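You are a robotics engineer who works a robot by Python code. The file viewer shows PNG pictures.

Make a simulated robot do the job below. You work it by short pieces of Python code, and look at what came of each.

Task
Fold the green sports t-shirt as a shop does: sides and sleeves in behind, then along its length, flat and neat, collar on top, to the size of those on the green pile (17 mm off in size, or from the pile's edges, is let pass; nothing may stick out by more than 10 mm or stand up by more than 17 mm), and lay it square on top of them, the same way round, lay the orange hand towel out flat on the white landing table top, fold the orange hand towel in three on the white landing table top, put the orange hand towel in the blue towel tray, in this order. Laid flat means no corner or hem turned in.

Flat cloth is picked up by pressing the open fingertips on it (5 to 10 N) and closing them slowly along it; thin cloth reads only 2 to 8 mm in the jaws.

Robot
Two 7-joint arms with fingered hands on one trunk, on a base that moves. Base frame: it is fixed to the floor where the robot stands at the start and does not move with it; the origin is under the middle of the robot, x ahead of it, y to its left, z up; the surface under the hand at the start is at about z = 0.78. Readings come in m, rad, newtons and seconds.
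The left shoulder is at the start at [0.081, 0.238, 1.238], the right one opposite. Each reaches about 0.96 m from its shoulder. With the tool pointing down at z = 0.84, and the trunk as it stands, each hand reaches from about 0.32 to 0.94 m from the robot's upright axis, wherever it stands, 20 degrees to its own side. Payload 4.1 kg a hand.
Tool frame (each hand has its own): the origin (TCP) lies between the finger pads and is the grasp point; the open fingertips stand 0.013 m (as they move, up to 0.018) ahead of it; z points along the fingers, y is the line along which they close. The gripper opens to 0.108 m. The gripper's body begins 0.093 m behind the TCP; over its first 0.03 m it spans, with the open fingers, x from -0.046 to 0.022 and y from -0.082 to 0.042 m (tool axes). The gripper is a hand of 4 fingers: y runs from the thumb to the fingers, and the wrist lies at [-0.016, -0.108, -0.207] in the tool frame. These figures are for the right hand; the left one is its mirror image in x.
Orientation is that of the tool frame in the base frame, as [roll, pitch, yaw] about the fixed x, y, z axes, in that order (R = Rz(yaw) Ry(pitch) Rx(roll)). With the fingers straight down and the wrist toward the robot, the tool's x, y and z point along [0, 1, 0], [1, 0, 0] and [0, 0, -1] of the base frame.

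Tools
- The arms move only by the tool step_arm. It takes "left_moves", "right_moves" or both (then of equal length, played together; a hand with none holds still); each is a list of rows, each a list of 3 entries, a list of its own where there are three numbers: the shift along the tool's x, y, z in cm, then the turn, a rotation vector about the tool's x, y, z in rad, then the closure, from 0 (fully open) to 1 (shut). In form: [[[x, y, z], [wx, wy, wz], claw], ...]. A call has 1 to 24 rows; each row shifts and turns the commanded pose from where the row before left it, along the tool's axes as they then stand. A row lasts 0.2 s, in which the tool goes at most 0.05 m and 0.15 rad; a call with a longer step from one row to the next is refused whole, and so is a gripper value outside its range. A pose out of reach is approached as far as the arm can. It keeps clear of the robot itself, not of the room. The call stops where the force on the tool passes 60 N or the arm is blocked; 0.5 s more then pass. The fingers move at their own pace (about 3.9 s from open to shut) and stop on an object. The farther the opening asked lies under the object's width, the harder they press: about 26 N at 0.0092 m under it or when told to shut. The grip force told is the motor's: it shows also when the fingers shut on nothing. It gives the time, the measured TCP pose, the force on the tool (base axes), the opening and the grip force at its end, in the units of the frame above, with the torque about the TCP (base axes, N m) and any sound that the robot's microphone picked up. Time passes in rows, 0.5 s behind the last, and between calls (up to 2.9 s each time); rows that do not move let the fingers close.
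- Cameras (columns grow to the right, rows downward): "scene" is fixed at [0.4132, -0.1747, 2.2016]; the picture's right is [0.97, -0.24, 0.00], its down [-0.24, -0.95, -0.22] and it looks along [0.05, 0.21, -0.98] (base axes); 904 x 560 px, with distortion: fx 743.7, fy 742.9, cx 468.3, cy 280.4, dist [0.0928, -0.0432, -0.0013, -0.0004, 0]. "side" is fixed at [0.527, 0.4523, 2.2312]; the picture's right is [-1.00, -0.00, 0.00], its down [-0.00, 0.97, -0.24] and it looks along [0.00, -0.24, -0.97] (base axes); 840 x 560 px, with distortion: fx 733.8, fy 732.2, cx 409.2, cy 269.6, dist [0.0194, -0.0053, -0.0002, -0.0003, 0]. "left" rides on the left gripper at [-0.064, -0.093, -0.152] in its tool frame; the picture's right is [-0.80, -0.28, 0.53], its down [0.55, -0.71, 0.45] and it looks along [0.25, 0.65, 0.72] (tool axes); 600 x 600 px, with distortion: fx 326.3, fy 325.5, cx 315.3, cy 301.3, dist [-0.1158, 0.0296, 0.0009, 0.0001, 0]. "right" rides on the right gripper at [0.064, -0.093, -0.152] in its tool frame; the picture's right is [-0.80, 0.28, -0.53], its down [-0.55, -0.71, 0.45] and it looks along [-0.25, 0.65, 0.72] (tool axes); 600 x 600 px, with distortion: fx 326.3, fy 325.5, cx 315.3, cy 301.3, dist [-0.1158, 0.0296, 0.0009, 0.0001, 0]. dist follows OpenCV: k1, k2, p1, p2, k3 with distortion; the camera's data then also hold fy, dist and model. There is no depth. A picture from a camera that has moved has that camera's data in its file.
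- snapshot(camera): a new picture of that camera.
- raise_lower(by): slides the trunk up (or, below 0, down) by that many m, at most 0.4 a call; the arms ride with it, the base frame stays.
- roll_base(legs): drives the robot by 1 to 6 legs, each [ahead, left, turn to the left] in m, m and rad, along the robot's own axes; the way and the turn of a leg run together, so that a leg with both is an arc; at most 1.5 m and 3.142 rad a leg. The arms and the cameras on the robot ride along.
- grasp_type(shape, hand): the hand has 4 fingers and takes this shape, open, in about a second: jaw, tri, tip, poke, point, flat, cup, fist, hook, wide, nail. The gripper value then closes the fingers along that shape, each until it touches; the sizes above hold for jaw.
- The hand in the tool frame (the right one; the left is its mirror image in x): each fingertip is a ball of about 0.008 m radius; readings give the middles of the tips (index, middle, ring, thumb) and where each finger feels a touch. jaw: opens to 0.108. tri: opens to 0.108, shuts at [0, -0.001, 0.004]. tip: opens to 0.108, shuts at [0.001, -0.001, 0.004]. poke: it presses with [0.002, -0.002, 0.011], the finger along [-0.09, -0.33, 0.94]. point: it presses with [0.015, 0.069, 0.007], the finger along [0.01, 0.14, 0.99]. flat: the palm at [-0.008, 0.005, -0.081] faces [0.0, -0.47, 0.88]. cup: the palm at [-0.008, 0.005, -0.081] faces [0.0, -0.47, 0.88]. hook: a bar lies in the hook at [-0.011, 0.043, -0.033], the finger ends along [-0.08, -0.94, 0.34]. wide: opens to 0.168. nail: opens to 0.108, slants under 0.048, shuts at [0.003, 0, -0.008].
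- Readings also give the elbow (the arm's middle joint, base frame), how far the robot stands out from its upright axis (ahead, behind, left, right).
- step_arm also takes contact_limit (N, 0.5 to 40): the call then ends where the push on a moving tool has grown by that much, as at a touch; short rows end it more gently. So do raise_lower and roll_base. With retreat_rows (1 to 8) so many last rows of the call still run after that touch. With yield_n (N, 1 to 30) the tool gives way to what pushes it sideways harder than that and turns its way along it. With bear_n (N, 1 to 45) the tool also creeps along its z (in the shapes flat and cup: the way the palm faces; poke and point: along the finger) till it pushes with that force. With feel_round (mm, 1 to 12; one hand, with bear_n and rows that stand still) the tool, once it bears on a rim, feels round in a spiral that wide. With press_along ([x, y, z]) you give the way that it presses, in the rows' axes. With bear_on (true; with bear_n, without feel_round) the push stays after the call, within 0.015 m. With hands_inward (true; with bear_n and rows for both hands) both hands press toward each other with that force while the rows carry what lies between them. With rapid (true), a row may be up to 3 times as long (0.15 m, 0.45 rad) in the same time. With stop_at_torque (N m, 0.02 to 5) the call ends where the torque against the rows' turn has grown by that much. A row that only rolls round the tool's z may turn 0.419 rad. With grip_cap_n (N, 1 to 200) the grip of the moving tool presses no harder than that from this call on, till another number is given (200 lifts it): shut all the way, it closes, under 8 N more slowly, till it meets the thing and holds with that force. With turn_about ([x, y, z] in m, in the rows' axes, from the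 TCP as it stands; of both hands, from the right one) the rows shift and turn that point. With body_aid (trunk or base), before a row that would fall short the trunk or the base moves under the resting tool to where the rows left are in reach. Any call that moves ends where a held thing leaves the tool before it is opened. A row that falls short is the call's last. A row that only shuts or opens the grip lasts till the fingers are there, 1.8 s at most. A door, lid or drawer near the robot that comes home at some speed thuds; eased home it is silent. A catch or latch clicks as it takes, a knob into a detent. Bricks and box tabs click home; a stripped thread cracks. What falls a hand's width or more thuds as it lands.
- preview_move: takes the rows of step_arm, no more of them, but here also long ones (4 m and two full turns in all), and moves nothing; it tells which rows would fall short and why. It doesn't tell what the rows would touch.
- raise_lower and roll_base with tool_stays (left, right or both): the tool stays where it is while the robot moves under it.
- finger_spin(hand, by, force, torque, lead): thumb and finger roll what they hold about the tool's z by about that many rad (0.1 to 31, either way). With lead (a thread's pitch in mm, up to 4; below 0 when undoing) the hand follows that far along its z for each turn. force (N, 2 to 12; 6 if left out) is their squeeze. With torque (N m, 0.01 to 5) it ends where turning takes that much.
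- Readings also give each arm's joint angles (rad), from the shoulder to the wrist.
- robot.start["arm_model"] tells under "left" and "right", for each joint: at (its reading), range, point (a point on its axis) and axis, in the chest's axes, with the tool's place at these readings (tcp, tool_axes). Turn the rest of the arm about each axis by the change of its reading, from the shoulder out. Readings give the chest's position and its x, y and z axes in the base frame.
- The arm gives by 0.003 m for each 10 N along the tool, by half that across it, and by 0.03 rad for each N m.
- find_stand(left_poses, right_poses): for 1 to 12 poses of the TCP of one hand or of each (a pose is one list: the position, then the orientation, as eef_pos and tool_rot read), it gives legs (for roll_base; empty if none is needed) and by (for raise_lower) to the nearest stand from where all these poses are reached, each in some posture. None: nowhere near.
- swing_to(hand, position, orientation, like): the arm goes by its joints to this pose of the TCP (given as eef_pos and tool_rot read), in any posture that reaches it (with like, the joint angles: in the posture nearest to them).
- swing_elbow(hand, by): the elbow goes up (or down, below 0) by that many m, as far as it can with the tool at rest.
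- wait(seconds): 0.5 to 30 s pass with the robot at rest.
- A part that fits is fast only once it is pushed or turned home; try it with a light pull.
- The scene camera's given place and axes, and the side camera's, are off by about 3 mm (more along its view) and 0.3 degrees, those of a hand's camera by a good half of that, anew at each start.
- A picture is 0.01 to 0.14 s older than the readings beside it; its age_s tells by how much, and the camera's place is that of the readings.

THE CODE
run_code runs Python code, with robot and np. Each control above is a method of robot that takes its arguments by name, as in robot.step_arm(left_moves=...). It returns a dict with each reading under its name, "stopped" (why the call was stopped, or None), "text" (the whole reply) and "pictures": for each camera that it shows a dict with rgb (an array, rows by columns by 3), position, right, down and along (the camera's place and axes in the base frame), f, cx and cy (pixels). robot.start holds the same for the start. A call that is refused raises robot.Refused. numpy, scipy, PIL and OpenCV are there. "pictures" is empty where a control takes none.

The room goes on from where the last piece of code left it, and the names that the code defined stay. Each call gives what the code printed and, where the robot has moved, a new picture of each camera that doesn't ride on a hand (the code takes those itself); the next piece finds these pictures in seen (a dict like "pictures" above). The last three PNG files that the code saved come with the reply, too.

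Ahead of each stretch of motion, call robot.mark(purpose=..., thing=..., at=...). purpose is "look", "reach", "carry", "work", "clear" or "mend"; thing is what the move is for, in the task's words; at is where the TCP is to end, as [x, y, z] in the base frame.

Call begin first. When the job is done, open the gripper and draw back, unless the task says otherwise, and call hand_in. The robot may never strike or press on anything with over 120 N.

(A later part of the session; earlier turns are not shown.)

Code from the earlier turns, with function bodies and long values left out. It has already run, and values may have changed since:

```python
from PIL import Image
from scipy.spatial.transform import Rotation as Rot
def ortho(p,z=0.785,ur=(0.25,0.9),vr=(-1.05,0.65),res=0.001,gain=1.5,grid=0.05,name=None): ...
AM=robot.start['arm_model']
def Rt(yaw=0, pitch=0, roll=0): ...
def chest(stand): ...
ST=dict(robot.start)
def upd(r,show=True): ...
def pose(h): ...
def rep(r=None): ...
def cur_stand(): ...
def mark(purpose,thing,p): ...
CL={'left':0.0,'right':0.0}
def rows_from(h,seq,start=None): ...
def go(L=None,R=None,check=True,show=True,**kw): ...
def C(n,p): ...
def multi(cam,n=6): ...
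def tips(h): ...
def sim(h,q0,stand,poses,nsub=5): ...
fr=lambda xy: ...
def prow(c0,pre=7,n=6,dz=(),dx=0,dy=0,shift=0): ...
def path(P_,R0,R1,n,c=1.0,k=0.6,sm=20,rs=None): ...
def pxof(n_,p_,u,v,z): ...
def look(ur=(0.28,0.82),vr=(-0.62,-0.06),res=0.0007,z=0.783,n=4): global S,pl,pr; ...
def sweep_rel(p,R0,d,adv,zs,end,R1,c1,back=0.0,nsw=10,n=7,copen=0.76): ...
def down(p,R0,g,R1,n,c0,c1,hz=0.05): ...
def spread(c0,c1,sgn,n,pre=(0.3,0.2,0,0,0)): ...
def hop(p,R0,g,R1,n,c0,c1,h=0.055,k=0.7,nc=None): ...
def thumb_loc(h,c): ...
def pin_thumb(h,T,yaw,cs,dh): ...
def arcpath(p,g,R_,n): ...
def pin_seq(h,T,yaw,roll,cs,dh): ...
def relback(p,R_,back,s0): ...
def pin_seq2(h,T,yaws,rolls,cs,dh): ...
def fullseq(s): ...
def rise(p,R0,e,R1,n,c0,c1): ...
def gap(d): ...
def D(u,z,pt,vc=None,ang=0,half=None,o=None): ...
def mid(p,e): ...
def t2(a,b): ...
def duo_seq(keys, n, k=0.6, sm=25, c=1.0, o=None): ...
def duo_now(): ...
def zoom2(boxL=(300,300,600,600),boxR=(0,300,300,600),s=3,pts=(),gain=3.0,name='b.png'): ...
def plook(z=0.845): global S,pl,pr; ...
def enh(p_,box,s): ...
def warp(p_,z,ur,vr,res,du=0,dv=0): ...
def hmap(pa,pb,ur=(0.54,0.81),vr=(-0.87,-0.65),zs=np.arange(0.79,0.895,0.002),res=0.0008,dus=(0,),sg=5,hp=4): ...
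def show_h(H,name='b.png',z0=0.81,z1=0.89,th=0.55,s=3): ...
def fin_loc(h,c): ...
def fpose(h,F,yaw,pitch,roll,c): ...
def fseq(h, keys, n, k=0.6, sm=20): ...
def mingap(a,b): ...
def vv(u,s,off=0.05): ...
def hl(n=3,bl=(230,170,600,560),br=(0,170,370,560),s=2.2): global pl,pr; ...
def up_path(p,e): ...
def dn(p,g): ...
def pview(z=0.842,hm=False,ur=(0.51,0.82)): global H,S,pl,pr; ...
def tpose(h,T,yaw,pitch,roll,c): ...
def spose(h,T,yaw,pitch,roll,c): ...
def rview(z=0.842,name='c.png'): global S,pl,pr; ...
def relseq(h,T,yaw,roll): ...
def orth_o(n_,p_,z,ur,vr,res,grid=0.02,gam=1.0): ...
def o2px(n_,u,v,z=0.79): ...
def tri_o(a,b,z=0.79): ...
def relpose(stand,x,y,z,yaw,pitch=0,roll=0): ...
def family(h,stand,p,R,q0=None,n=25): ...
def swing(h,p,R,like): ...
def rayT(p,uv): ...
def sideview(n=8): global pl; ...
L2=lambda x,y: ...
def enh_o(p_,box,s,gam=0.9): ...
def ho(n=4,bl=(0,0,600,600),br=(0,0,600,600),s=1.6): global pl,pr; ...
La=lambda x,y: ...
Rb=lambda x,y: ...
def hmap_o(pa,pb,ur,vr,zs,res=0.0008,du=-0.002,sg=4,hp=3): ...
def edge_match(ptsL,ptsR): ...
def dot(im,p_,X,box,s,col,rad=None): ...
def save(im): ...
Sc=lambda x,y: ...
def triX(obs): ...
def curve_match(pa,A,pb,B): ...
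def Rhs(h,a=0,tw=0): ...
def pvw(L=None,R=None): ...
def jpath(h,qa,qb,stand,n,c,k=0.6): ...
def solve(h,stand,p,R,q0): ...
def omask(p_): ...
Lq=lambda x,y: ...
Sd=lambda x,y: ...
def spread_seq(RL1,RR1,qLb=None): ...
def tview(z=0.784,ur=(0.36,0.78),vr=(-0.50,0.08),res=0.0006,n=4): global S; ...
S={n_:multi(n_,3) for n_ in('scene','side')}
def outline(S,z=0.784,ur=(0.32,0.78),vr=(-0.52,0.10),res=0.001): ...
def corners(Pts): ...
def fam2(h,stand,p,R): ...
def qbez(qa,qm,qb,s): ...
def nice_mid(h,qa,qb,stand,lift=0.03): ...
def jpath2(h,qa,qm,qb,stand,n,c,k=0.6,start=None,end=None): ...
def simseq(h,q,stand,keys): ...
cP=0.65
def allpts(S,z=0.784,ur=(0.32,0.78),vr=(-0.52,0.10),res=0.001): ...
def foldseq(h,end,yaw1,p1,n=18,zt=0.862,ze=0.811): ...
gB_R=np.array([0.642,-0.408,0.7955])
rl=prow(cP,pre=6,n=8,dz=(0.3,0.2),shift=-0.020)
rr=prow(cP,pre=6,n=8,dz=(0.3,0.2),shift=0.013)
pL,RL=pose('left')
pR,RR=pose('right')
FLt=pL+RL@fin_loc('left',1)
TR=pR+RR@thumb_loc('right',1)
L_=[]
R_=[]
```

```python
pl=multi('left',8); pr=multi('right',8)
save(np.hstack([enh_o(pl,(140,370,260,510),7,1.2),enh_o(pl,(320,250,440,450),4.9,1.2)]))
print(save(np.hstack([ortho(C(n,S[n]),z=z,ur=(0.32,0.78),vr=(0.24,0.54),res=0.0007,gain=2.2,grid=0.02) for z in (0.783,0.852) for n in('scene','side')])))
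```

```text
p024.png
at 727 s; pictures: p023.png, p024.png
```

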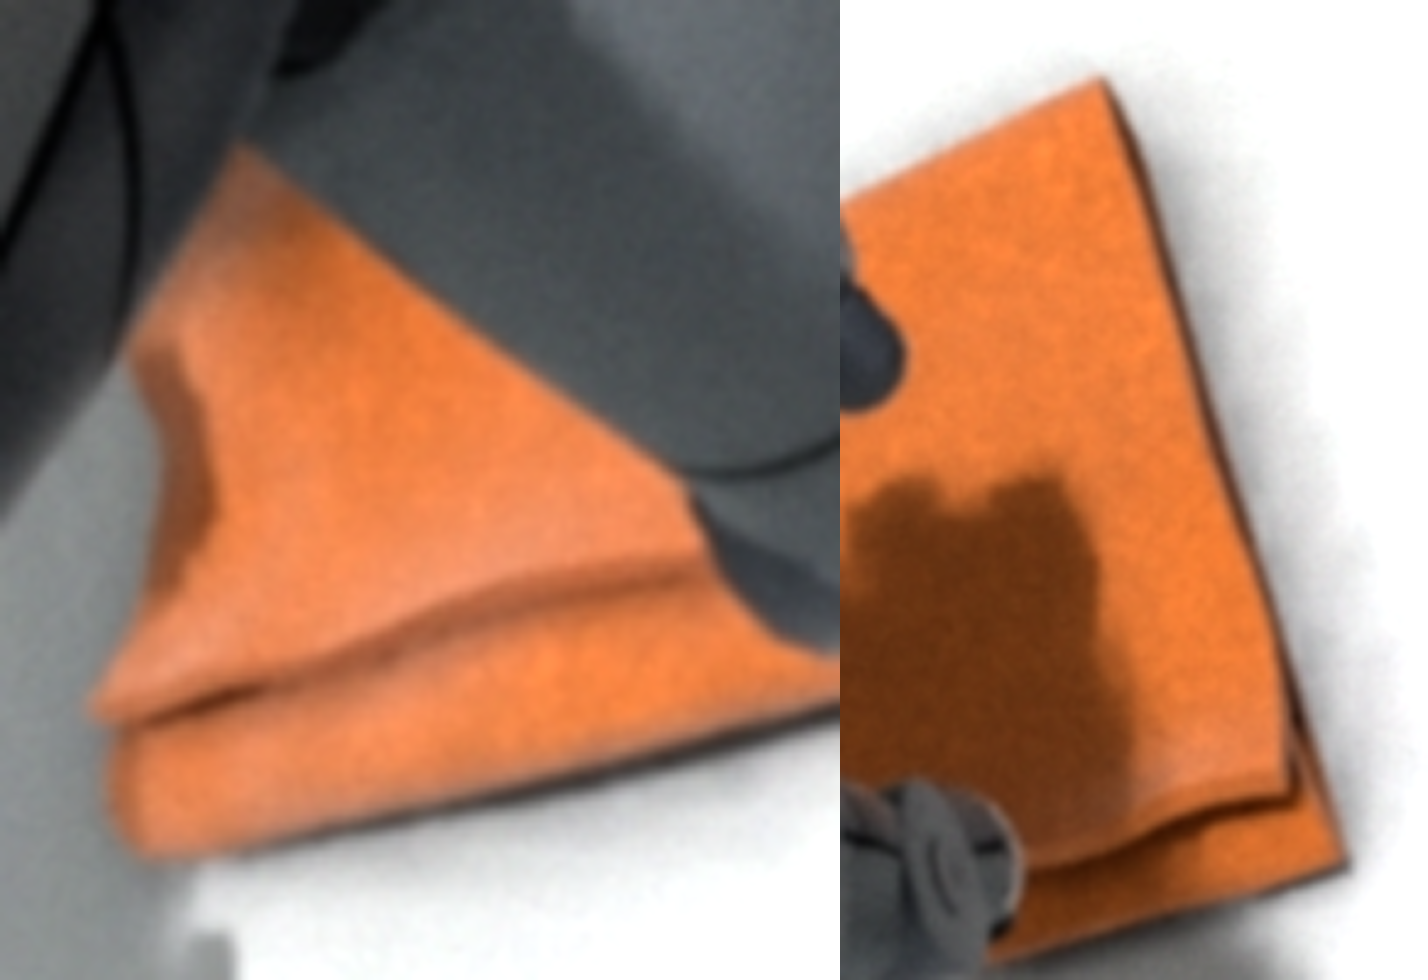

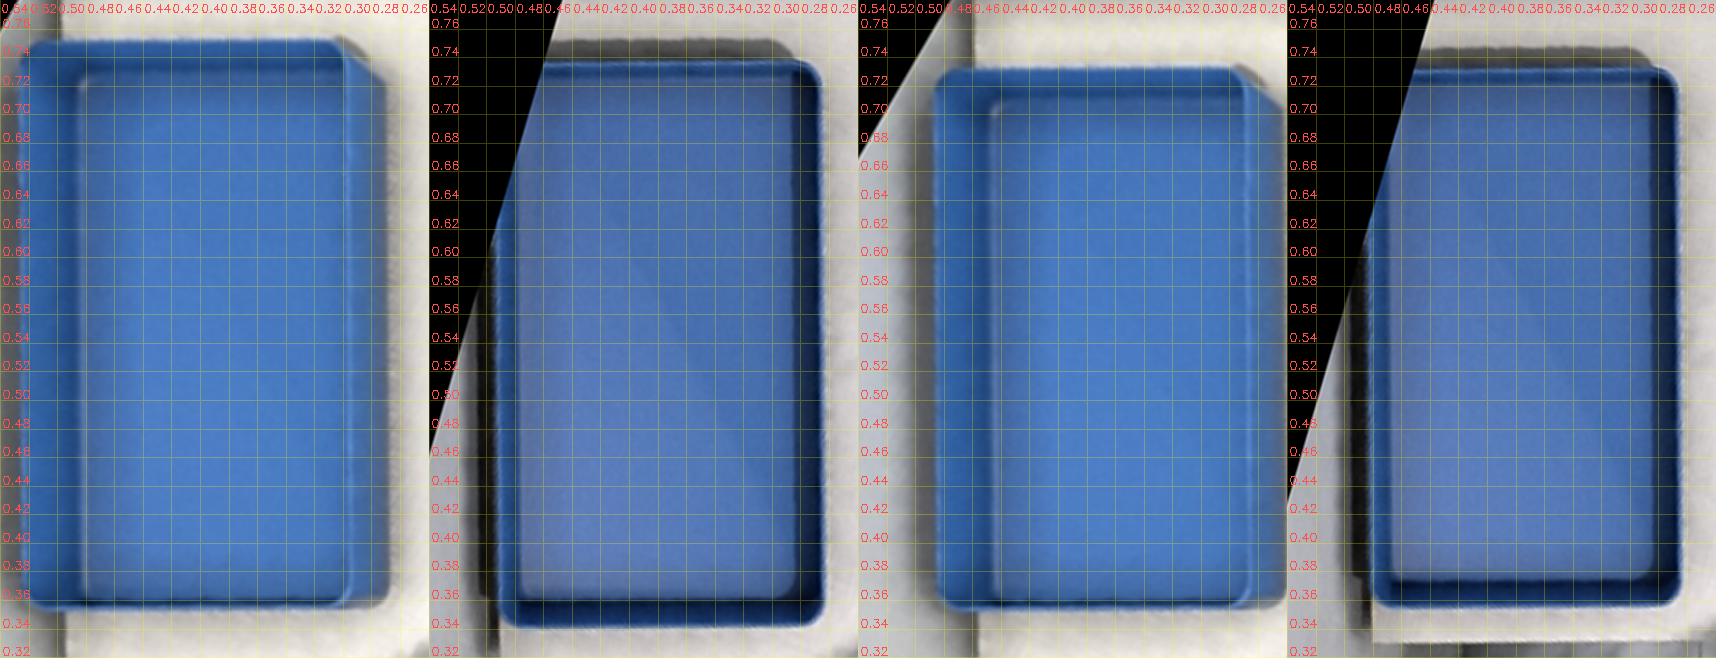

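```python
for px in ((158.6,419.3),(162.9,437),(161,452),(153,471),(174,390)):
    o,d=rayT(pl,px); print(px,np.round(o+d*(0.68-o[0])/d[0],3))
cC=0.57; st=cur_stand()
gC_L=np.array([0.4075,-0.212,0.797]); gC_R=np.array([0.6595,-0.202,0.797]); RC_L=Rt(-10,9,0); RC_R=Rt(6,-6,0)
pL,RL=pose('left'); pR,RR=pose('right'); n=14
L_=path([pL,np.array([0.41,-0.195,0.875]),gC_L+[0,0,0.045]],RL,RC_L,n,cC); R_=path([pR,np.array([0.657,-0.19,0.875]),gC_R+[0,0,0.045]],RR,RC_R,n,cC)
print(pvw(L_+[(gC_L,RC_L,cC)],R_+[(gC_R,RC_R,cC)]))
qs={}
for h,s_ in(('left',L_),('right',R_)):
    q,e,el,wr,mg=sim(h,ST[h+'_joint angles'],st,[(a,b) for a,b,c in s_]); print(h,np.round(q,2),round(e,4),round(mg,2),'elb',np.round(el[-1],2),np.round(el.min(0),2),np.round(el.max(0),2)); qs[h]=q
qL=simseq('left',qs['left'],st,[('C0',gC_L,RC_L),('C1',(0.428,-0.215,0.797),Rt(-10,15)),('up',(0.428,-0.215,0.93),Rt(-10,8))])
qR=simseq('right',qs['right'],st,[('C0',gC_R,RC_R),('C1',(0.64,-0.204,0.797),Rt(6,-11)),('up',(0.64,-0.204,0.93),Rt(6,-4))])
for stT in ((0.045,0.10,12,1.36),(0.045,0.13,12,1.36),(0.02,0.12,22,1.36)):
    print(stT)
    def tr(p,R__):  # a pose at the tray as seen from the present stand
        Rz=Rot.from_euler('z',np.radians(st[2]-stT[2])).as_matrix(); return Rz@(np.array(p)-[stT[0],stT[1],0])+[st[0],st[1],0],Rz@R__
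    for h,q,p,R__ in (('left',qL,(0.438,0.365,0.93),Rt(-3,4)),('right',qR,(0.65,0.376,0.93),Rt(8,5))):
        q2,e,el,wr,mg=sim(h,q,st,[tr(p,R__)],nsub=14)
        simseq(h,q2,stT,[('over',p,R__),('down',np.array(p)-[0,0,0.125],R__)])
```

```text
(158.6, 419.3) [ 0.68  -0.207  0.803]
(162.9, 437) [ 0.68  -0.188  0.794]
(161, 452) [ 0.68  -0.171  0.794]
(153, 471) [ 0.68  -0.149  0.802]
(174, 390) [ 0.68  -0.25   0.785]
every row is in reach
left [-0.19  0.09 -1.09  1.91 -0.62 -1.1   0.72] 0.0001 0.32 elb [0.01 0.03 0.98] [0.01 0.03 0.97] [0.23 0.25 1.08]
right [ 0.31  0.15 -0.58  1.6  -0.08 -1.38  0.78] 0.0 0.55 elb [ 0.32 -0.44  1.  ] [ 0.32 -0.52  1.  ] [ 0.41 -0.44  1.07]
left C0 [-0.2   0.1  -1.07  1.77 -0.66 -0.97  0.8 ] e 0.0000 mg 0.50 elb [0.01 0.03 0.98] vmax 0.03 vmin 0.03 zmin 0.98
left C1 [-0.19  0.1  -1.05  1.7  -0.77 -0.84  0.9 ] e 0.0000 mg 0.50 elb [0.01 0.03 0.98] vmax 0.03 vmin 0.03 zmin 0.98
left up [-0.11 -0.01 -1.08  2.09 -0.54 -1.38  0.56] e 0.0000 mg 0.39 elb [ 0.05 -0.    0.97] vmax 0.03 vmin -0.00 zmin 0.97
right C0 [ 0.3   0.14 -0.6   1.48 -0.1  -1.25  0.82] e 0.0000 mg 0.54 elb [ 0.31 -0.43  1.  ] vmax -0.43 vmin -0.44 zmin 1.00
right C1 [ 0.29  0.13 -0.59  1.51 -0.04 -1.34  0.78] e 0.0000 mg 0.54 elb [ 0.31 -0.43  1.  ] vmax -0.43 vmin -0.43 zmin 1.00
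right up [ 0.32  0.15 -0.57  1.86 -0.09 -1.62  0.75] e 0.0001 mg 0.39 elb [ 0.32 -0.44  1.  ] vmax -0.43 vmin -0.44 zmin 1.00
(0.045, 0.1, 12, 1.36)
left over [-0.12  0.41 -0.57  2.36 -0.   -1.36  0.44] e 0.0000 mg 0.16 elb [0.02 0.48 1.  ] vmax 0.48 vmin 0.48 zmin 1.00
left down [-0.21  0.37 -0.59  2.02 -0.09 -0.97  0.43] e 0.0002 mg 0.18 elb [-0.01  0.45  1.  ] vmax 0.48 vmin 0.45 zmin 1.00
right over [ 0.65 -0.23 -0.79  1.17 -0.32 -1.37  1.1 ] e 0.0000 mg 0.17 elb [0.36 0.06 1.07] vmax 0.06 vmin 0.06 zmin 1.07
right down [ 0.64 -0.26 -0.88  0.78 -0.37 -1.04  1.33] e 0.0002 mg 0.15 elb [0.35 0.07 1.07] vmax 0.07 vmin 0.06 zmin 1.06
(0.045, 0.13, 12, 1.36)
left over [-0.11  0.35 -0.63  2.35 -0.08 -1.4   0.45] e 0.0000 mg 0.17 elb [0.03 0.49 0.99] vmax 0.49 vmin 0.49 zmin 0.99
left down [-0.21  0.33 -0.64  2.01 -0.16 -0.99  0.47] e 0.0002 mg 0.19 elb [-0.01  0.47  0.99] vmax 0.48 vmin 0.47 zmin 0.99
right over [ 0.59 -0.18 -0.78  1.29 -0.32 -1.4   1.06] e 0.0000 mg 0.22 elb [0.36 0.06 1.05] vmax 0.06 vmin 0.06 zmin 1.05
right down [ 0.56 -0.19 -0.87  0.93 -0.38 -1.08  1.27] e 0.0002 mg 0.21 elb [0.34 0.07 1.05] vmax 0.07 vmin 0.06 zmin 1.05
(0.02, 0.12, 22, 1.36)
left over [ 0.06  0.24 -0.69  2.2  -0.   -1.4   0.36] e 0.0000 mg 0.32 elb [0.02 0.46 0.98] vmax 0.46 vmin 0.46 zmin 0.98
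left down [-0.03  0.24 -0.72  1.88 -0.07 -1.02  0.36] e 0.0001 mg 0.34 elb [-0.02  0.44  0.98] vmax 0.45 vmin 0.44 zmin 0.98
right over [ 0.56 -0.05 -0.66  1.38 -0.32 -1.44  1.05] e 0.0000 mg 0.35 elb [0.36 0.06 1.04] vmax 0.06 vmin 0.06 zmin 1.04
right down [ 0.52 -0.06 -0.73  1.03 -0.38 -1.12  1.25] e 0.0002 mg 0.34 elb [0.35 0.06 1.03] vmax 0.06 vmin 0.06 zmin 1.03
at 727 s; pictures: scene, side
```

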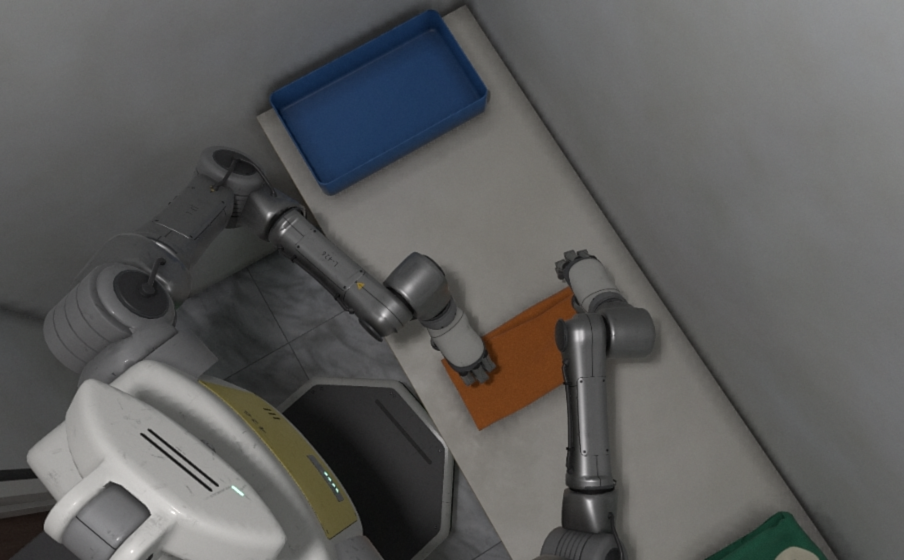

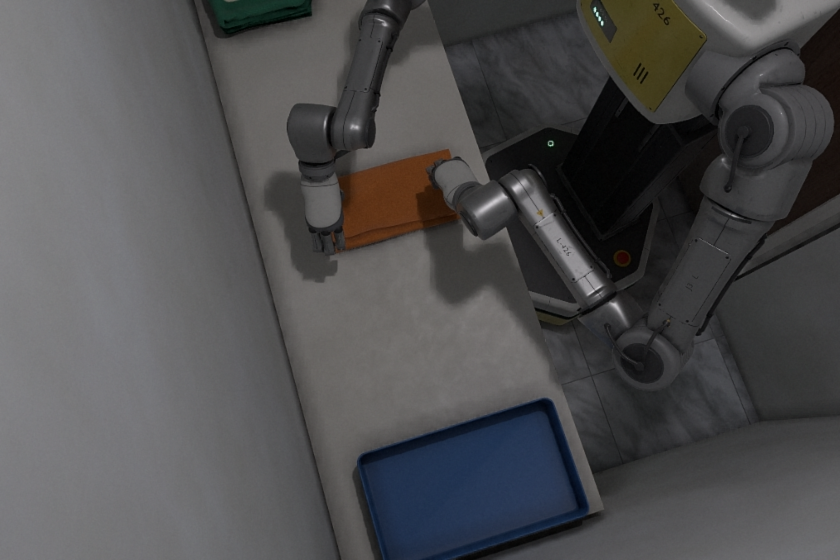

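```python
rep()
```

```text
left p [ 0.4126 -0.1526  0.8837] yaw -79.7 z [-0. -0. -1.] F [-1.1 -0.9 -0.6] w 0.0469 gf 0.1 elb [0.22 0.25 1.08] q [ 0.5   0.61 -1.21  2.17  0.77 -1.05 -0.15]
right p [ 0.6555 -0.1523  0.8814] yaw 76.1 z [ 0.01  0.04 -1.  ] F [-0.9 -0.3 -1.3] w 0.0473 gf 0.0 elb [ 0.41 -0.52  1.07] q [ 0.54  0.46 -0.74  1.66  0.89 -1.05 -0.3 ]
t 726.8 base [ 0.044 -0.215] hd 11.6 chest z 1.36 out [0.68, 0.29, 0.49, 0.45]
at 727 s; pictures: none, as the robot has not moved
```

```python
S={n_:multi(n_,3) for n_ in('scene','side')}
Image.fromarray(np.hstack([S['scene']['rgb'],S['side']['rgb']]).astype(np.uint8)).save('raw.png')
tview(z=0.79,ur=(0.28,0.86),vr=(-0.45,0.56),res=0.0011)
print(AM['left']['range'])
```

```text
[[-1.15192, 2.96706], [-0.40143, 2.56563], [-2.56563, 2.56563], [0.03491, 2.51327], [-2.86234, 2.86234], [-2.00713, 2.00713], [-3.00197, 3.00197]]
at 727 s; pictures: raw.png, p025.png
```

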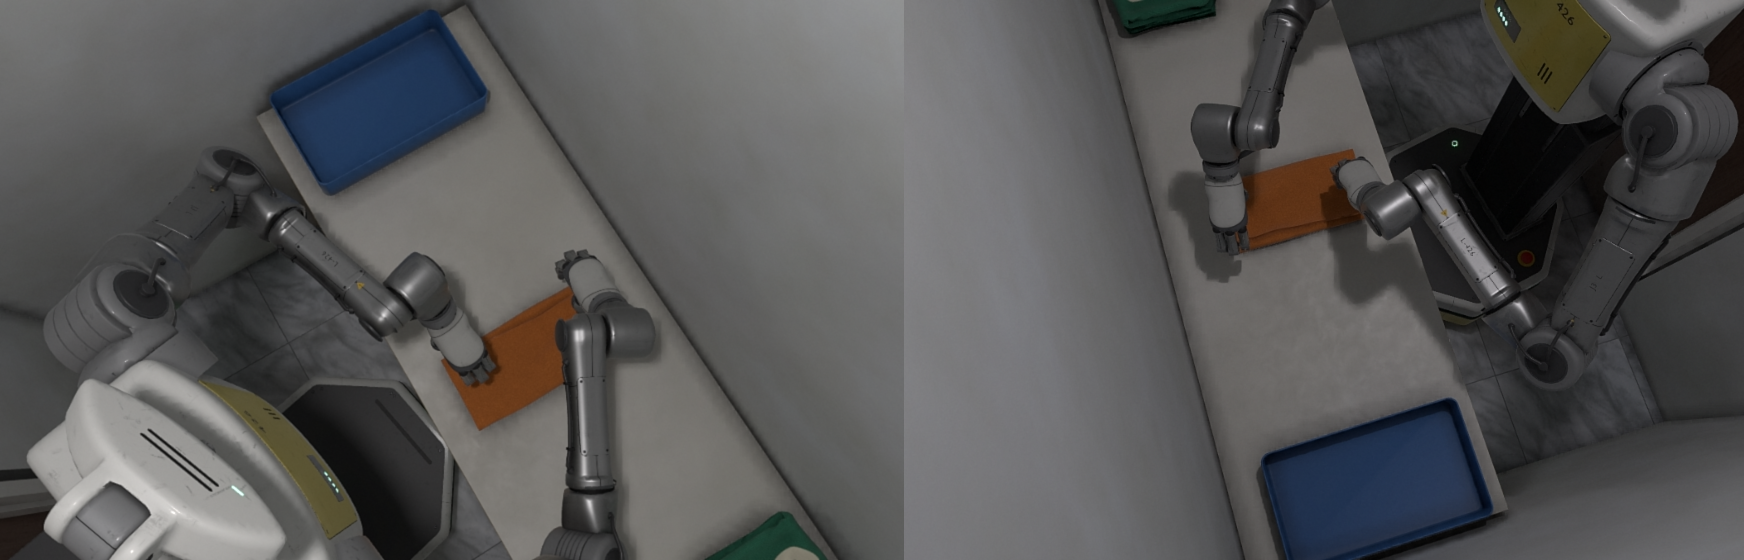

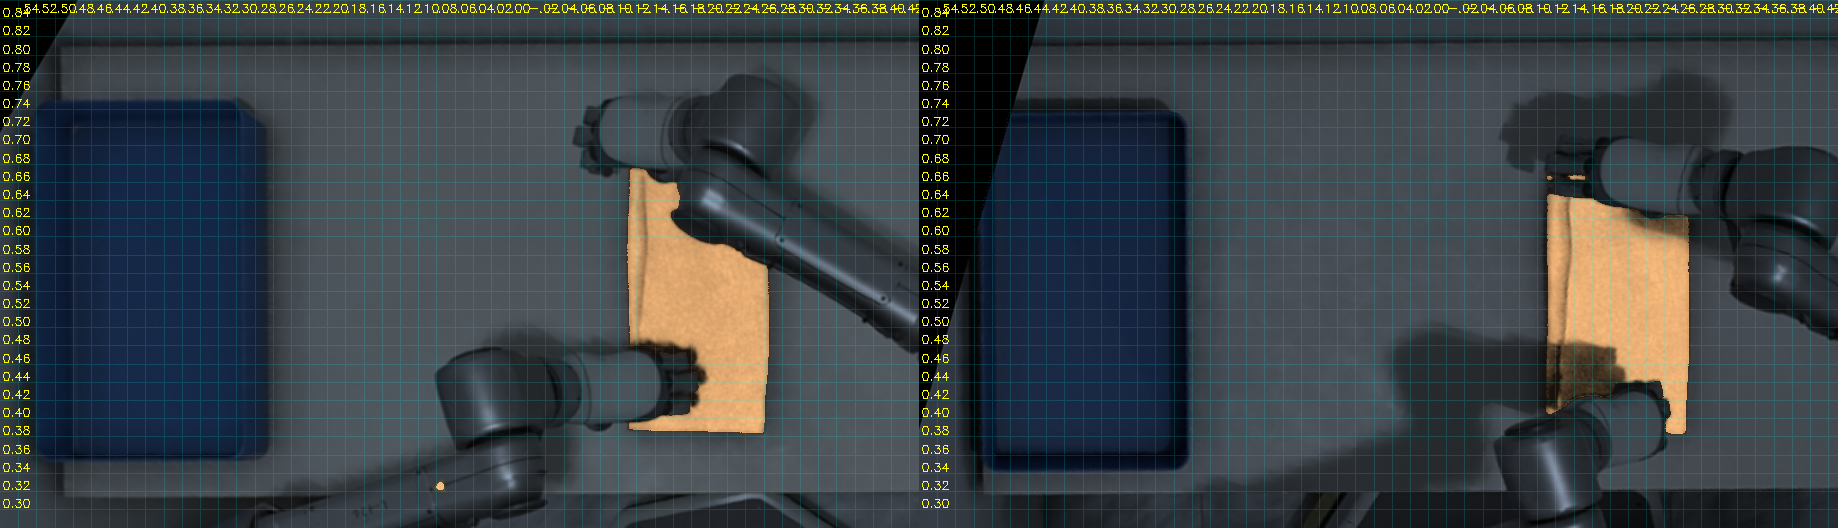

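```python
st0=cur_stand()
qL=np.array(ST['left_joint angles']); qR=np.array(ST['right_joint angles'])
qL1,e,el,wr,mg=sim('left',qL,st0,[(np.array(gC_L)+[0,0,0.045],RC_L),(np.array(gC_L),RC_L),(np.array([0.428,-0.214,0.93]),Rt(-10,9,0))],nsub=10); print(np.round(qL1,2),e,mg,np.round(el[-1],2))
qR1,e,el,wr,mg=sim('right',qR,st0,[(np.array(gC_R)+[0,0,0.045],RC_R),(np.array(gC_R),RC_R),(np.array([0.64,-0.204,0.93]),Rt(6,-6,0))],nsub=10); print(np.round(qR1,2),e,mg,np.round(el[-1],2))
res=[]
for (u,v,hd) in [(0.02,0.12,22),(0.02,0.06,22),(0.02,0.0,22),(0.04,0.06,30),(0.04,0.0,30),(0.06,0.03,35),(0.06,-0.03,35),(0.06,0.0,45),(0.08,-0.05,45),(0.06,0.05,15),(0.08,0.0,20),(0.10,0.0,30),(0.10,0.05,30)]:
  for z in (1.36,):
    st=(u,v,hd,z)
    for yl in (0,15):
        ql,e1,el,wr,mg1=sim('left',qL1,st,[(np.array([0.438,0.365,0.93]),Rt(yl,4,0)),(np.array([0.438,0.365,0.805]),Rt(yl,4,0))],nsub=8)
        qr,e2,er,wr2,mg2=sim('right',qR1,st,[(np.array([0.65,0.376,0.93]),Rt(yl+14,0,0)),(np.array([0.65,0.376,0.805]),Rt(yl+14,0,0))],nsub=8)
        print(st,yl,'L e %.4f mg %.2f'%(e1,mg1),np.round(el[8-1],2),np.round(el[-1],2),np.round(ql,2),'| R e %.4f mg %.2f'%(e2,mg2),np.round(er[-1],2),'q4 %.2f'%qr[3])
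```

```text
[-0.14 -0.01 -1.07  2.09 -0.56 -1.34  0.54] 5.02346774254289e-05 0.3328738996800982 [ 0.04 -0.01  0.97]
[ 0.34  0.14 -0.55  1.85 -0.07 -1.65  0.73] 3.672300720430524e-05 0.36105423684101634 [ 0.33 -0.43  1.  ]
(0.02, 0.12, 22, 1.36) 0 L e 0.0000 mg 0.32 [0.02 0.44 0.98] [-0.02  0.42  0.98] [-0.05  0.2  -0.7   1.87 -0.12 -1.03  0.38] | R e 0.0000 mg 0.35 [0.36 0.06 1.04] q4 1.06
(0.02, 0.12, 22, 1.36) 15 L e 0.0000 mg 0.37 [0.02 0.38 0.97] [-0.02  0.38  0.97] [-0.09  0.1  -0.68  1.82 -0.37 -1.08  0.62] | R e 0.0000 mg 0.39 [0.36 0.04 1.03] q4 1.14
(0.02, 0.06, 22, 1.36) 0 L e 0.0000 mg 0.30 [0.01 0.42 0.99] [-0.02  0.4   0.98] [-0.04  0.28 -0.6   1.88  0.02 -1.    0.3 ] | R e 0.0000 mg 0.25 [0.37 0.06 1.07] q4 0.78
(0.02, 0.06, 22, 1.36) 15 L e 0.0000 mg 0.34 [0.02 0.36 0.98] [-0.02  0.35  0.97] [-0.07  0.17 -0.58  1.84 -0.24 -1.05  0.54] | R e 0.0000 mg 0.31 [0.37 0.03 1.06] q4 0.89
(0.02, 0.0, 22, 1.36) 0 L e 0.0000 mg 0.28 [0.  0.4 1. ] [-0.02  0.37  0.99] [-0.01  0.36 -0.51  1.86  0.16 -0.97  0.22] | R e 0.0002 mg 0.09 [0.36 0.09 1.15] q4 0.23
(0.02, 0.0, 22, 1.36) 15 L e 0.0000 mg 0.31 [0.01 0.35 0.98] [-0.02  0.32  0.98] [-0.05  0.24 -0.48  1.83 -0.1  -1.02  0.46] | R e 0.0001 mg 0.16 [0.37 0.05 1.12] q4 0.46
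(0.04, 0.06, 30, 1.36) 0 L e 0.0000 mg 0.34 [0.01 0.4  0.99] [-0.02  0.38  0.98] [ 0.02  0.24 -0.69  1.85  0.04 -1.01  0.25] | R e 0.0000 mg 0.37 [0.38 0.04 1.04] q4 1.06
(0.04, 0.06, 30, 1.36) 15 L e 0.0000 mg 0.38 [0.02 0.35 0.98] [-0.02  0.34  0.97] [-0.03  0.13 -0.68  1.8  -0.23 -1.05  0.49] | R e 0.0000 mg 0.39 [0.39 0.02 1.03] q4 1.14
(0.04, 0.0, 30, 1.36) 0 L e 0.0000 mg 0.33 [0.   0.39 1.  ] [-0.02  0.35  0.99] [ 0.05  0.31 -0.6   1.83  0.18 -0.98  0.17] | R e 0.0000 mg 0.26 [0.39 0.04 1.08] q4 0.76
(0.04, 0.0, 30, 1.36) 15 L e 0.0000 mg 0.36 [0.01 0.33 0.98] [-0.02  0.31  0.98] [ 0.    0.2  -0.58  1.8  -0.09 -1.02  0.41] | R e 0.0000 mg 0.33 [0.4  0.02 1.06] q4 0.87
(0.06, 0.03, 35, 1.36) 0 L e 0.0000 mg 0.34 [0.01 0.39 0.99] [-0.02  0.36  0.98] [ 0.05  0.26 -0.7   1.84  0.12 -1.    0.17] | R e 0.0000 mg 0.37 [0.4  0.03 1.03] q4 1.09
(0.06, 0.03, 35, 1.36) 15 L e 0.0000 mg 0.38 [0.01 0.33 0.98] [-0.02  0.31  0.97] [-0.    0.15 -0.68  1.8  -0.15 -1.04  0.41] | R e 0.0002 mg 0.38 [0.41 0.01 1.03] q4 1.18
(0.06, -0.03, 35, 1.36) 0 L e 0.0000 mg 0.34 [-0.    0.36  1.  ] [-0.02  0.33  0.99] [ 0.1   0.32 -0.62  1.8   0.27 -0.97  0.09] | R e 0.0000 mg 0.29 [0.41 0.03 1.07] q4 0.80
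(0.06, -0.03, 35, 1.36) 15 L e 0.0000 mg 0.36 [0.01 0.31 0.99] [-0.02  0.29  0.98] [ 0.04  0.21 -0.59  1.78 -0.01 -1.01  0.33] | R e 0.0000 mg 0.35 [0.42 0.01 1.06] q4 0.92
(0.06, 0.0, 45, 1.36) 0 L e 0.0000 mg 0.41 [0.   0.35 1.  ] [-0.02  0.33  0.99] [ 0.19  0.19 -0.76  1.71  0.23 -0.99  0.07] | R e 0.0000 mg 0.37 [0.42 0.03 1.02] q4 1.18
(0.06, 0.0, 45, 1.36) 15 L e 0.0000 mg 0.39 [0.01 0.3  0.99] [-0.01  0.28  0.98] [ 0.12  0.1  -0.74  1.68 -0.05 -1.01  0.31] | R e 0.0002 mg 0.38 [0.43 0.   1.02] q4 1.26
(0.08, -0.05, 45, 1.36) 0 L e 0.0000 mg 0.38 [0.   0.34 1.01] [-0.02  0.3   0.99] [ 0.21  0.27 -0.7   1.72  0.35 -0.97 -0.01] | R e 0.0000 mg 0.37 [0.43 0.02 1.04] q4 1.01
(0.08, -0.05, 45, 1.36) 15 L e 0.0000 mg 0.41 [0.01 0.29 0.99] [-0.01  0.26  0.98] [ 0.14  0.17 -0.67  1.7   0.06 -1.    0.24] | R e 0.0000 mg 0.38 [ 0.44 -0.    1.03] q4 1.11
(0.06, 0.05, 15, 1.36) 0 L e 0.0000 mg 0.16 [0.01 0.44 1.  ] [-0.02  0.41  1.  ] [-0.22  0.39 -0.52  2.02 -0.01 -0.95  0.36] | R e 0.0000 mg 0.10 [0.38 0.06 1.09] q4 0.66
(0.06, 0.05, 15, 1.36) 15 L e 0.0000 mg 0.19 [0.01 0.38 0.98] [-0.02  0.36  0.99] [-0.25  0.26 -0.51  1.98 -0.25 -1.02  0.58] | R e 0.0000 mg 0.17 [0.38 0.03 1.08] q4 0.79
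(0.08, 0.0, 20, 1.36) 0 L e 0.0000 mg 0.17 [-0.    0.42  1.02] [-0.02  0.38  1.01] [-0.18  0.45 -0.5   2.    0.14 -0.93  0.26] | R e 0.0000 mg 0.07 [0.39 0.05 1.1 ] q4 0.55
(0.08, 0.0, 20, 1.36) 15 L e 0.0000 mg 0.19 [0.01 0.36 0.99] [-0.02  0.33  0.99] [-0.21  0.31 -0.47  1.98 -0.12 -0.99  0.48] | R e 0.0000 mg 0.15 [0.41 0.02 1.09] q4 0.71
(0.1, 0.0, 30, 1.36) 0 L e 0.0000 mg 0.22 [0.   0.39 1.  ] [-0.02  0.36  0.99] [-0.07  0.4  -0.61  1.96  0.17 -0.96  0.18] | R e 0.0000 mg 0.25 [0.42 0.03 1.05] q4 0.94
(0.1, 0.0, 30, 1.36) 15 L e 0.0000 mg 0.25 [0.01 0.33 0.98] [-0.02  0.31  0.98] [-0.13  0.27 -0.59  1.93 -0.1  -1.01  0.4 ] | R e 0.0000 mg 0.31 [0.43 0.   1.04] q4 1.04
(0.1, 0.05, 30, 1.36) 0 L e 0.0000 mg 0.21 [0.01 0.41 0.99] [-0.02  0.38  0.99] [-0.1   0.34 -0.69  1.98  0.04 -0.98  0.25] | R e 0.0000 mg 0.32 [0.41 0.03 1.02] q4 1.16
(0.1, 0.05, 30, 1.36) 15 L e 0.0000 mg 0.25 [0.01 0.35 0.98] [-0.02  0.33  0.98] [-0.16  0.22 -0.68  1.94 -0.22 -1.03  0.48] | R e 0.0000 mg 0.38 [0.42 0.   1.02] q4 1.24
at 727 s; pictures: none, as the robot has not moved
```

```python
def torel(p,R,stA,stB):
    # pose given in the table frame at stand stA -> same chest-relative pose at stand stB
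    cA,RA=chest(stA); cB,RB=chest(stB); M=RB@RA.T
    return M@(np.array(p)-cA)+cB, M@R
yL,yR=-4,6
RC_L=Rt(yL,9,0); RC_R=Rt(yR,-6,0)
for stT in [(0.06,0.01,38,1.36),(0.06,0.03,38,1.36),(0.06,0.02,34,1.36)]:
    print('==',stT)
    ql=simseq('left',qL,st0,[('hov',np.array(gC_L)+[0,0,0.045],RC_L),('g',gC_L,RC_L),('lift',(0.428,-0.213,0.96),RC_L)])
    ql=simseq('left',ql,stT,[('over',(0.438,0.368,0.96),Rt(yL,9,0)),('in',(0.438,0.368,0.805),Rt(yL,6,0))])
    qr=simseq('right',qR,st0,[('hov',np.array(gC_R)+[0,0,0.045],RC_R),('g',gC_R,RC_R),('lift',(0.64,-0.204,0.96),RC_R)])
    qr=simseq('right',qr,stT,[('over',(0.65,0.377,0.96),Rt(yR,-6,0)),('in',(0.65,0.377,0.805),Rt(yR,-3,0))])
    Lp=[(np.array(gC_L)+[0,0,0.045],RC_L,0.57),(np.array(gC_L),RC_L,0.57),(np.array([0.428,-0.213,0.797]),RC_L,1),(np.array([0.428,-0.213,0.96]),RC_L,1),torel((0.438,0.368,0.96),Rt(yL,9,0),stT,st0)+(1,),torel((0.438,0.368,0.805),Rt(yL,6,0),stT,st0)+(1,)]
    Rp=[(np.array(gC_R)+[0,0,0.045],RC_R,0.57),(np.array(gC_R),RC_R,0.57),(np.array([0.64,-0.204,0.797]),RC_R,1),(np.array([0.64,-0.204,0.96]),RC_R,1),torel((0.65,0.377,0.96),Rt(yR,-6,0),stT,st0)+(1,),torel((0.65,0.377,0.805),Rt(yR,-3,0),stT,st0)+(1,)]
    print(pvw(Lp,Rp))
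ho(3)
```

```text
== (0.06, 0.01, 38, 1.36)
left hov [-0.24  0.03 -1.07  1.87 -0.72 -1.11  0.78] e 0.0000 mg 0.33 elb [-0.    0.    0.98] vmax 0.24 vmin 0.00 zmin 0.97
left g [-0.24  0.05 -1.05  1.74 -0.75 -0.99  0.88] e 0.0000 mg 0.44 elb [-0.    0.01  0.98] vmax 0.01 vmin 0.00 zmin 0.98
left lift [-0.16 -0.1  -1.08  2.11 -0.66 -1.44  0.55] e 0.0000 mg 0.30 elb [ 0.04 -0.04  0.98] vmax 0.01 vmin -0.04 zmin 0.98
left over [ 0.18  0.28 -0.6   2.17  0.31 -1.32  0.11] e 0.0000 mg 0.30 elb [-0.    0.37  0.99] vmax 0.37 vmin 0.18 zmin 0.97
left in [ 0.09  0.25 -0.66  1.8   0.26 -0.96 -0.01] e 0.0002 mg 0.36 elb [-0.03  0.34  0.98] vmax 0.37 vmin 0.34 zmin 0.98
right hov [ 0.31  0.14 -0.57  1.6  -0.09 -1.38  0.77] e 0.0000 mg 0.54 elb [ 0.32 -0.43  1.  ] vmax -0.43 vmin -0.52 zmin 1.00
right g [ 0.29  0.13 -0.59  1.48 -0.11 -1.25  0.81] e 0.0000 mg 0.53 elb [ 0.31 -0.43  1.  ] vmax -0.43 vmin -0.43 zmin 1.00
right lift [ 0.37  0.13 -0.53  1.9  -0.06 -1.73  0.72] e 0.0002 mg 0.28 elb [ 0.34 -0.42  1.01] vmax -0.42 vmin -0.43 zmin 1.00
right over [ 0.65 -0.03 -0.45  1.37 -0.21 -1.7   1.11] e 0.0002 mg 0.28 elb [0.43 0.06 1.06] vmax 0.06 vmin -0.04 zmin 1.01
right in [ 0.57 -0.04 -0.57  1.   -0.29 -1.29  1.32] e 0.0002 mg 0.33 elb [0.41 0.05 1.04] vmax 0.06 vmin 0.05 zmin 1.04
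every row is in reach
== (0.06, 0.03, 38, 1.36)
left hov [-0.24  0.03 -1.07  1.87 -0.72 -1.11  0.78] e 0.0000 mg 0.33 elb [-0.    0.    0.98] vmax 0.24 vmin 0.00 zmin 0.97
left g [-0.24  0.05 -1.05  1.74 -0.75 -0.99  0.88] e 0.0000 mg 0.44 elb [-0.    0.01  0.98] vmax 0.01 vmin 0.00 zmin 0.98
left lift [-0.16 -0.1  -1.08  2.11 -0.66 -1.44  0.55] e 0.0000 mg 0.30 elb [ 0.04 -0.04  0.98] vmax 0.01 vmin -0.04 zmin 0.98
left over [ 0.17  0.25 -0.64  2.19  0.26 -1.34  0.12] e 0.0000 mg 0.30 elb [-0.    0.38  0.99] vmax 0.38 vmin 0.20 zmin 0.97
left in [ 0.07  0.23 -0.7   1.81  0.21 -0.96  0.02] e 0.0002 mg 0.35 elb [-0.03  0.35  0.98] vmax 0.38 vmin 0.35 zmin 0.98
right hov [ 0.31  0.14 -0.57  1.6  -0.09 -1.38  0.77] e 0.0000 mg 0.54 elb [ 0.32 -0.43  1.  ] vmax -0.43 vmin -0.52 zmin 1.00
right g [ 0.29  0.13 -0.59  1.48 -0.11 -1.25  0.81] e 0.0000 mg 0.53 elb [ 0.31 -0.43  1.  ] vmax -0.43 vmin -0.43 zmin 1.00
right lift [ 0.37  0.13 -0.53  1.9  -0.06 -1.73  0.72] e 0.0002 mg 0.28 elb [ 0.34 -0.42  1.01] vmax -0.42 vmin -0.43 zmin 1.00
right over [ 0.61 -0.01 -0.44  1.44 -0.22 -1.73  1.09] e 0.0002 mg 0.27 elb [0.43 0.07 1.05] vmax 0.07 vmin -0.02 zmin 1.01
right in [ 0.51 -0.02 -0.56  1.09 -0.3  -1.31  1.29] e 0.0002 mg 0.31 elb [0.41 0.05 1.03] vmax 0.07 vmin 0.05 zmin 1.03
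every row is in reach
== (0.06, 0.02, 34, 1.36)
left hov [-0.24  0.03 -1.07  1.87 -0.72 -1.11  0.78] e 0.0000 mg 0.33 elb [-0.    0.    0.98] vmax 0.24 vmin 0.00 zmin 0.97
left g [-0.24  0.05 -1.05  1.74 -0.75 -0.99  0.88] e 0.0000 mg 0.44 elb [-0.    0.01  0.98] vmax 0.01 vmin 0.00 zmin 0.98
left lift [-0.16 -0.1  -1.08  2.11 -0.66 -1.44  0.55] e 0.0000 mg 0.30 elb [ 0.04 -0.04  0.98] vmax 0.01 vmin -0.04 zmin 0.98
left over [ 0.13  0.31 -0.58  2.23  0.27 -1.33  0.14] e 0.0000 mg 0.26 elb [-0.    0.39  0.99] vmax 0.39 vmin 0.19 zmin 0.97
left in [ 0.03  0.28 -0.64  1.85  0.22 -0.96  0.04] e 0.0002 mg 0.31 elb [-0.03  0.35  0.98] vmax 0.38 vmin 0.35 zmin 0.98
right hov [ 0.31  0.14 -0.57  1.6  -0.09 -1.38  0.77] e 0.0000 mg 0.54 elb [ 0.32 -0.43  1.  ] vmax -0.43 vmin -0.52 zmin 1.00
right g [ 0.29  0.13 -0.59  1.48 -0.11 -1.25  0.81] e 0.0000 mg 0.53 elb [ 0.31 -0.43  1.  ] vmax -0.43 vmin -0.43 zmin 1.00
right lift [ 0.37  0.13 -0.53  1.9  -0.06 -1.73  0.72] e 0.0002 mg 0.28 elb [ 0.34 -0.42  1.01] vmax -0.42 vmin -0.43 zmin 1.00
right over [ 0.67 -0.07 -0.49  1.33 -0.21 -1.68  1.11] e 0.0002 mg 0.28 elb [0.43 0.07 1.07] vmax 0.07 vmin -0.05 zmin 1.01
right in [ 0.59 -0.08 -0.61  0.95 -0.28 -1.26  1.32] e 0.0002 mg 0.32 elb [0.41 0.05 1.05] vmax 0.06 vmin 0.05 zmin 1.05
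every row is in reach
at 727 s; pictures: scene, side, a.png
```

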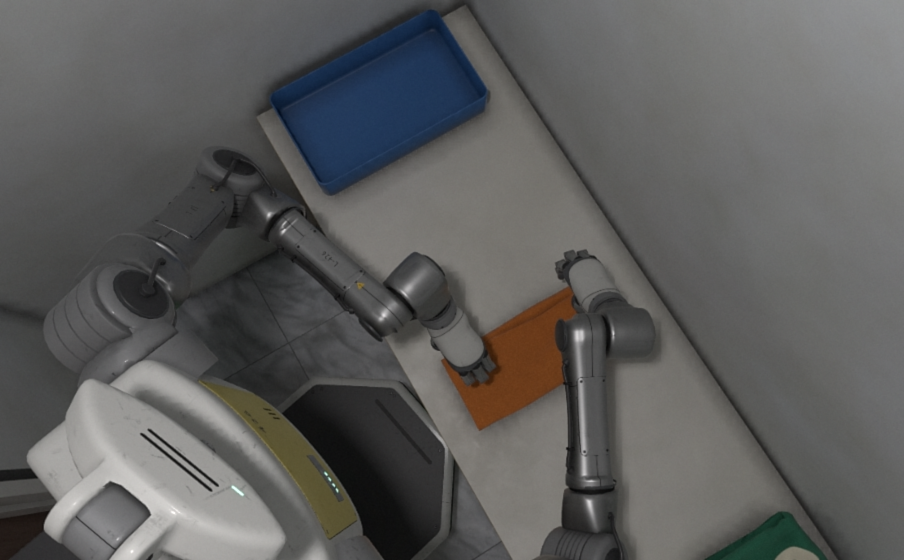

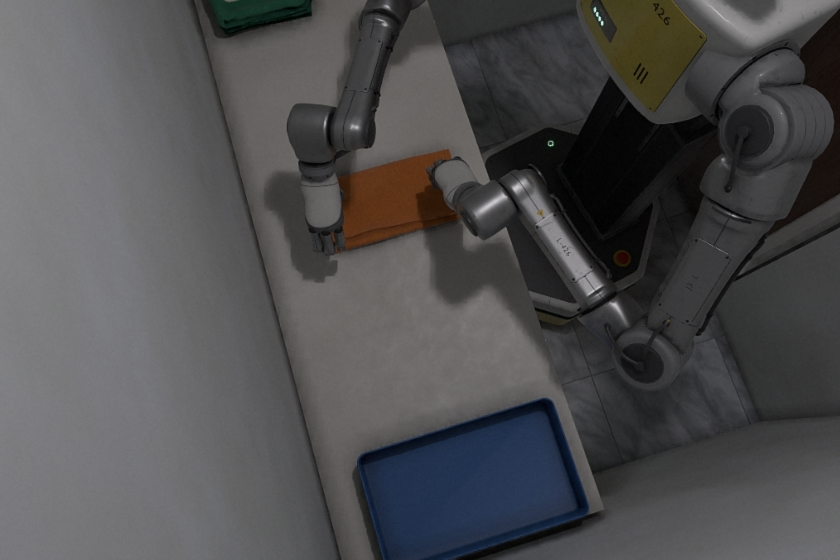

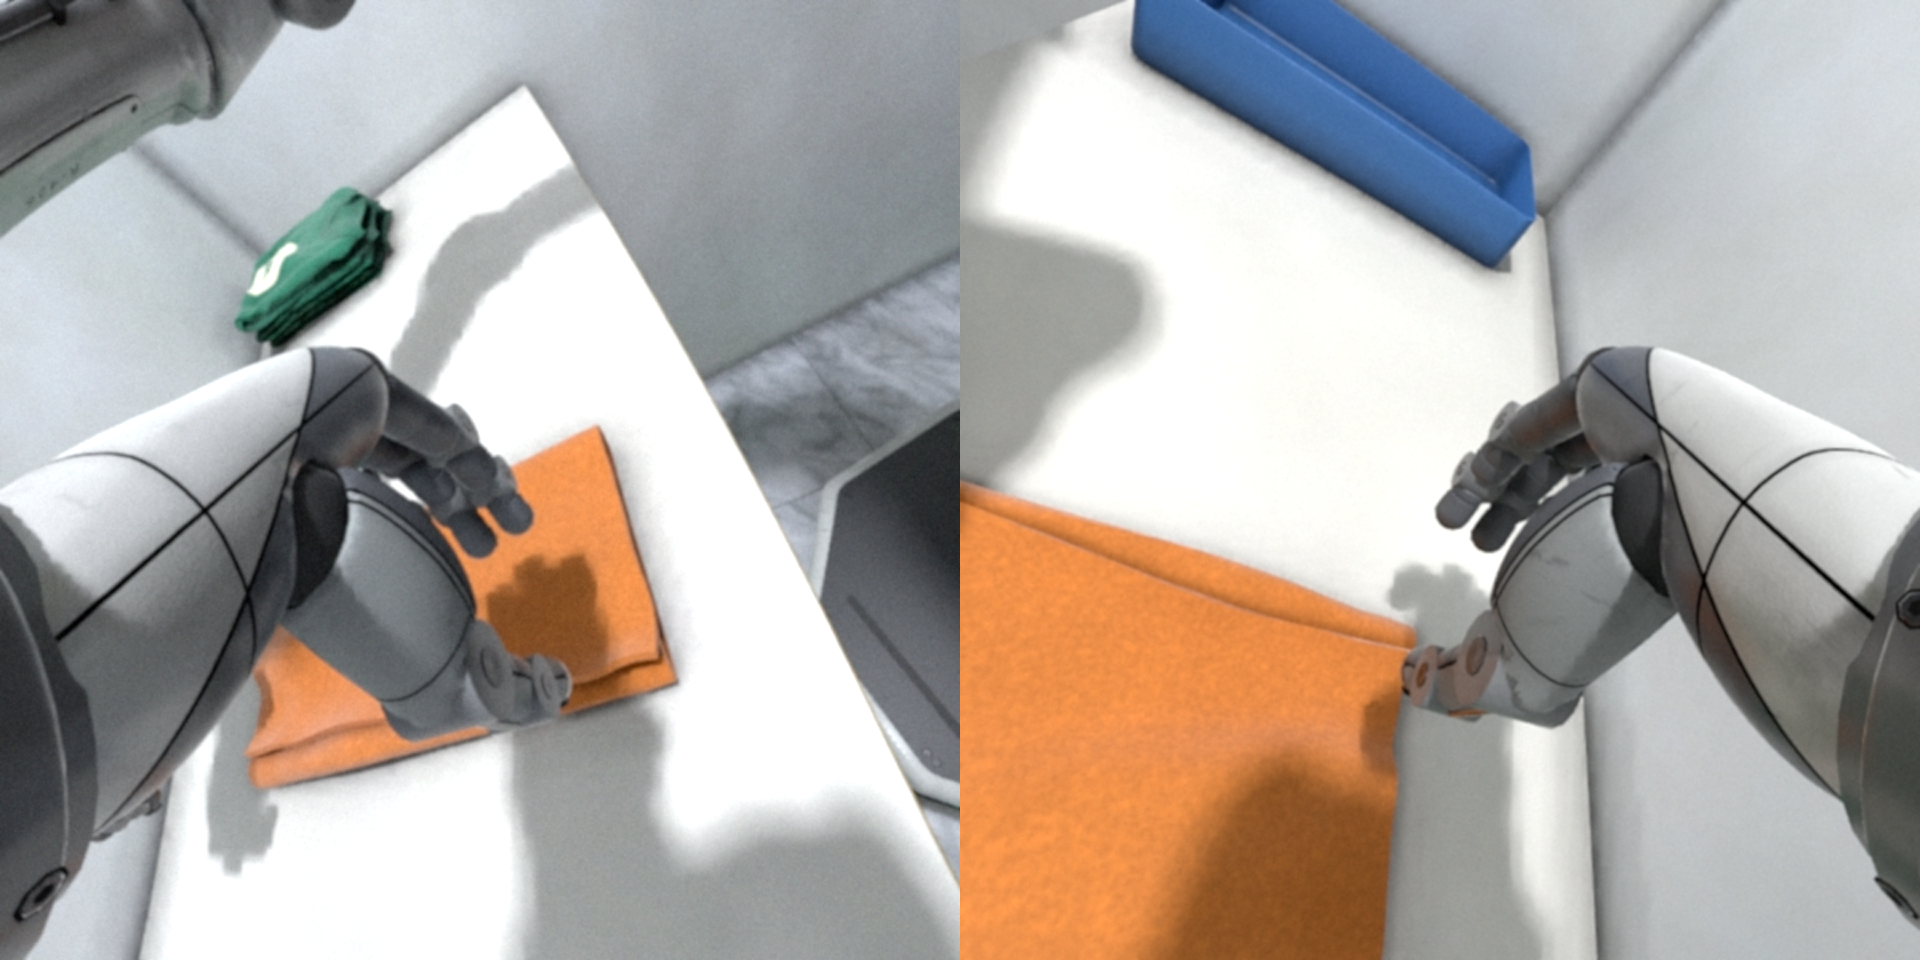

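```python
stT=(0.06,0.025,38,1.36)
pL,RL=pose('left'); pR,RR=pose('right')
gL=np.array(gC_L)+[0,0,0.014]; gR=np.array(gC_R)+[0,0,0.014]
n=17
L_=down(pL,RL,gL,RC_L,n,0.55,cC,hz=0.05); R_=down(pR,RR,gR,RC_R,n,0.55,cC,hz=0.05)
rw=rows_from('left',L_); print(max(np.linalg.norm(r[1]) for r in rw), max(np.linalg.norm(r[0]) for r in rw))
rw=rows_from('right',R_); print(max(np.linalg.norm(r[1]) for r in rw), max(np.linalg.norm(r[0]) for r in rw))
mark('reach','orange hand towel',gL)
go(L=L_,R=R_)
print(np.round(tips('left'),4)); print(np.round(tips('right'),4))
ho(4,(200,200,560,560),(100,200,460,560),2.6)
```

```text
0.13111730913444603 0.8779839081610404
0.12147329343676871 0.8040346396682669
left p [ 0.408  -0.2122  0.8099] yaw -4.0 z [ 0.16 -0.01 -0.99] F [-1.7 -3.5  0. ] w 0.0465 gf 0.0 elb [-0.    0.01  0.98] q [-0.22  0.05 -1.05  1.76 -0.73 -1.01  0.86]
right p [ 0.6597 -0.2018  0.8105] yaw 6.0 z [-0.1  -0.01 -0.99] F [ 0.4 -0.1  0.1] w 0.0469 gf 0.1 elb [ 0.33 -0.46  1.01] q [ 0.35  0.21 -0.69  1.51 -0.04 -1.27  0.91]
t 730.5 base [ 0.044 -0.215] hd 11.6 chest z 1.3604 out [0.68, 0.29, 0.31, 0.37]
{"left joints allow a turn about the tool's z of": [2.094, -0.349], "right joints allow a turn about the tool's z of": [1.396, -2.443]}
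[[ 0.4388 -0.2228  0.811 ]
 [ 0.4406 -0.2045  0.8106]
 [ 0.4412 -0.1863  0.8146]
 [ 0.3775 -0.207   0.8019]]
[[ 0.6893 -0.1892  0.8038]
 [ 0.6908 -0.2081  0.8032]
 [ 0.6928 -0.2257  0.8071]
 [ 0.6292 -0.2091  0.8104]]
at 731 s; pictures: scene, side, a.png
```

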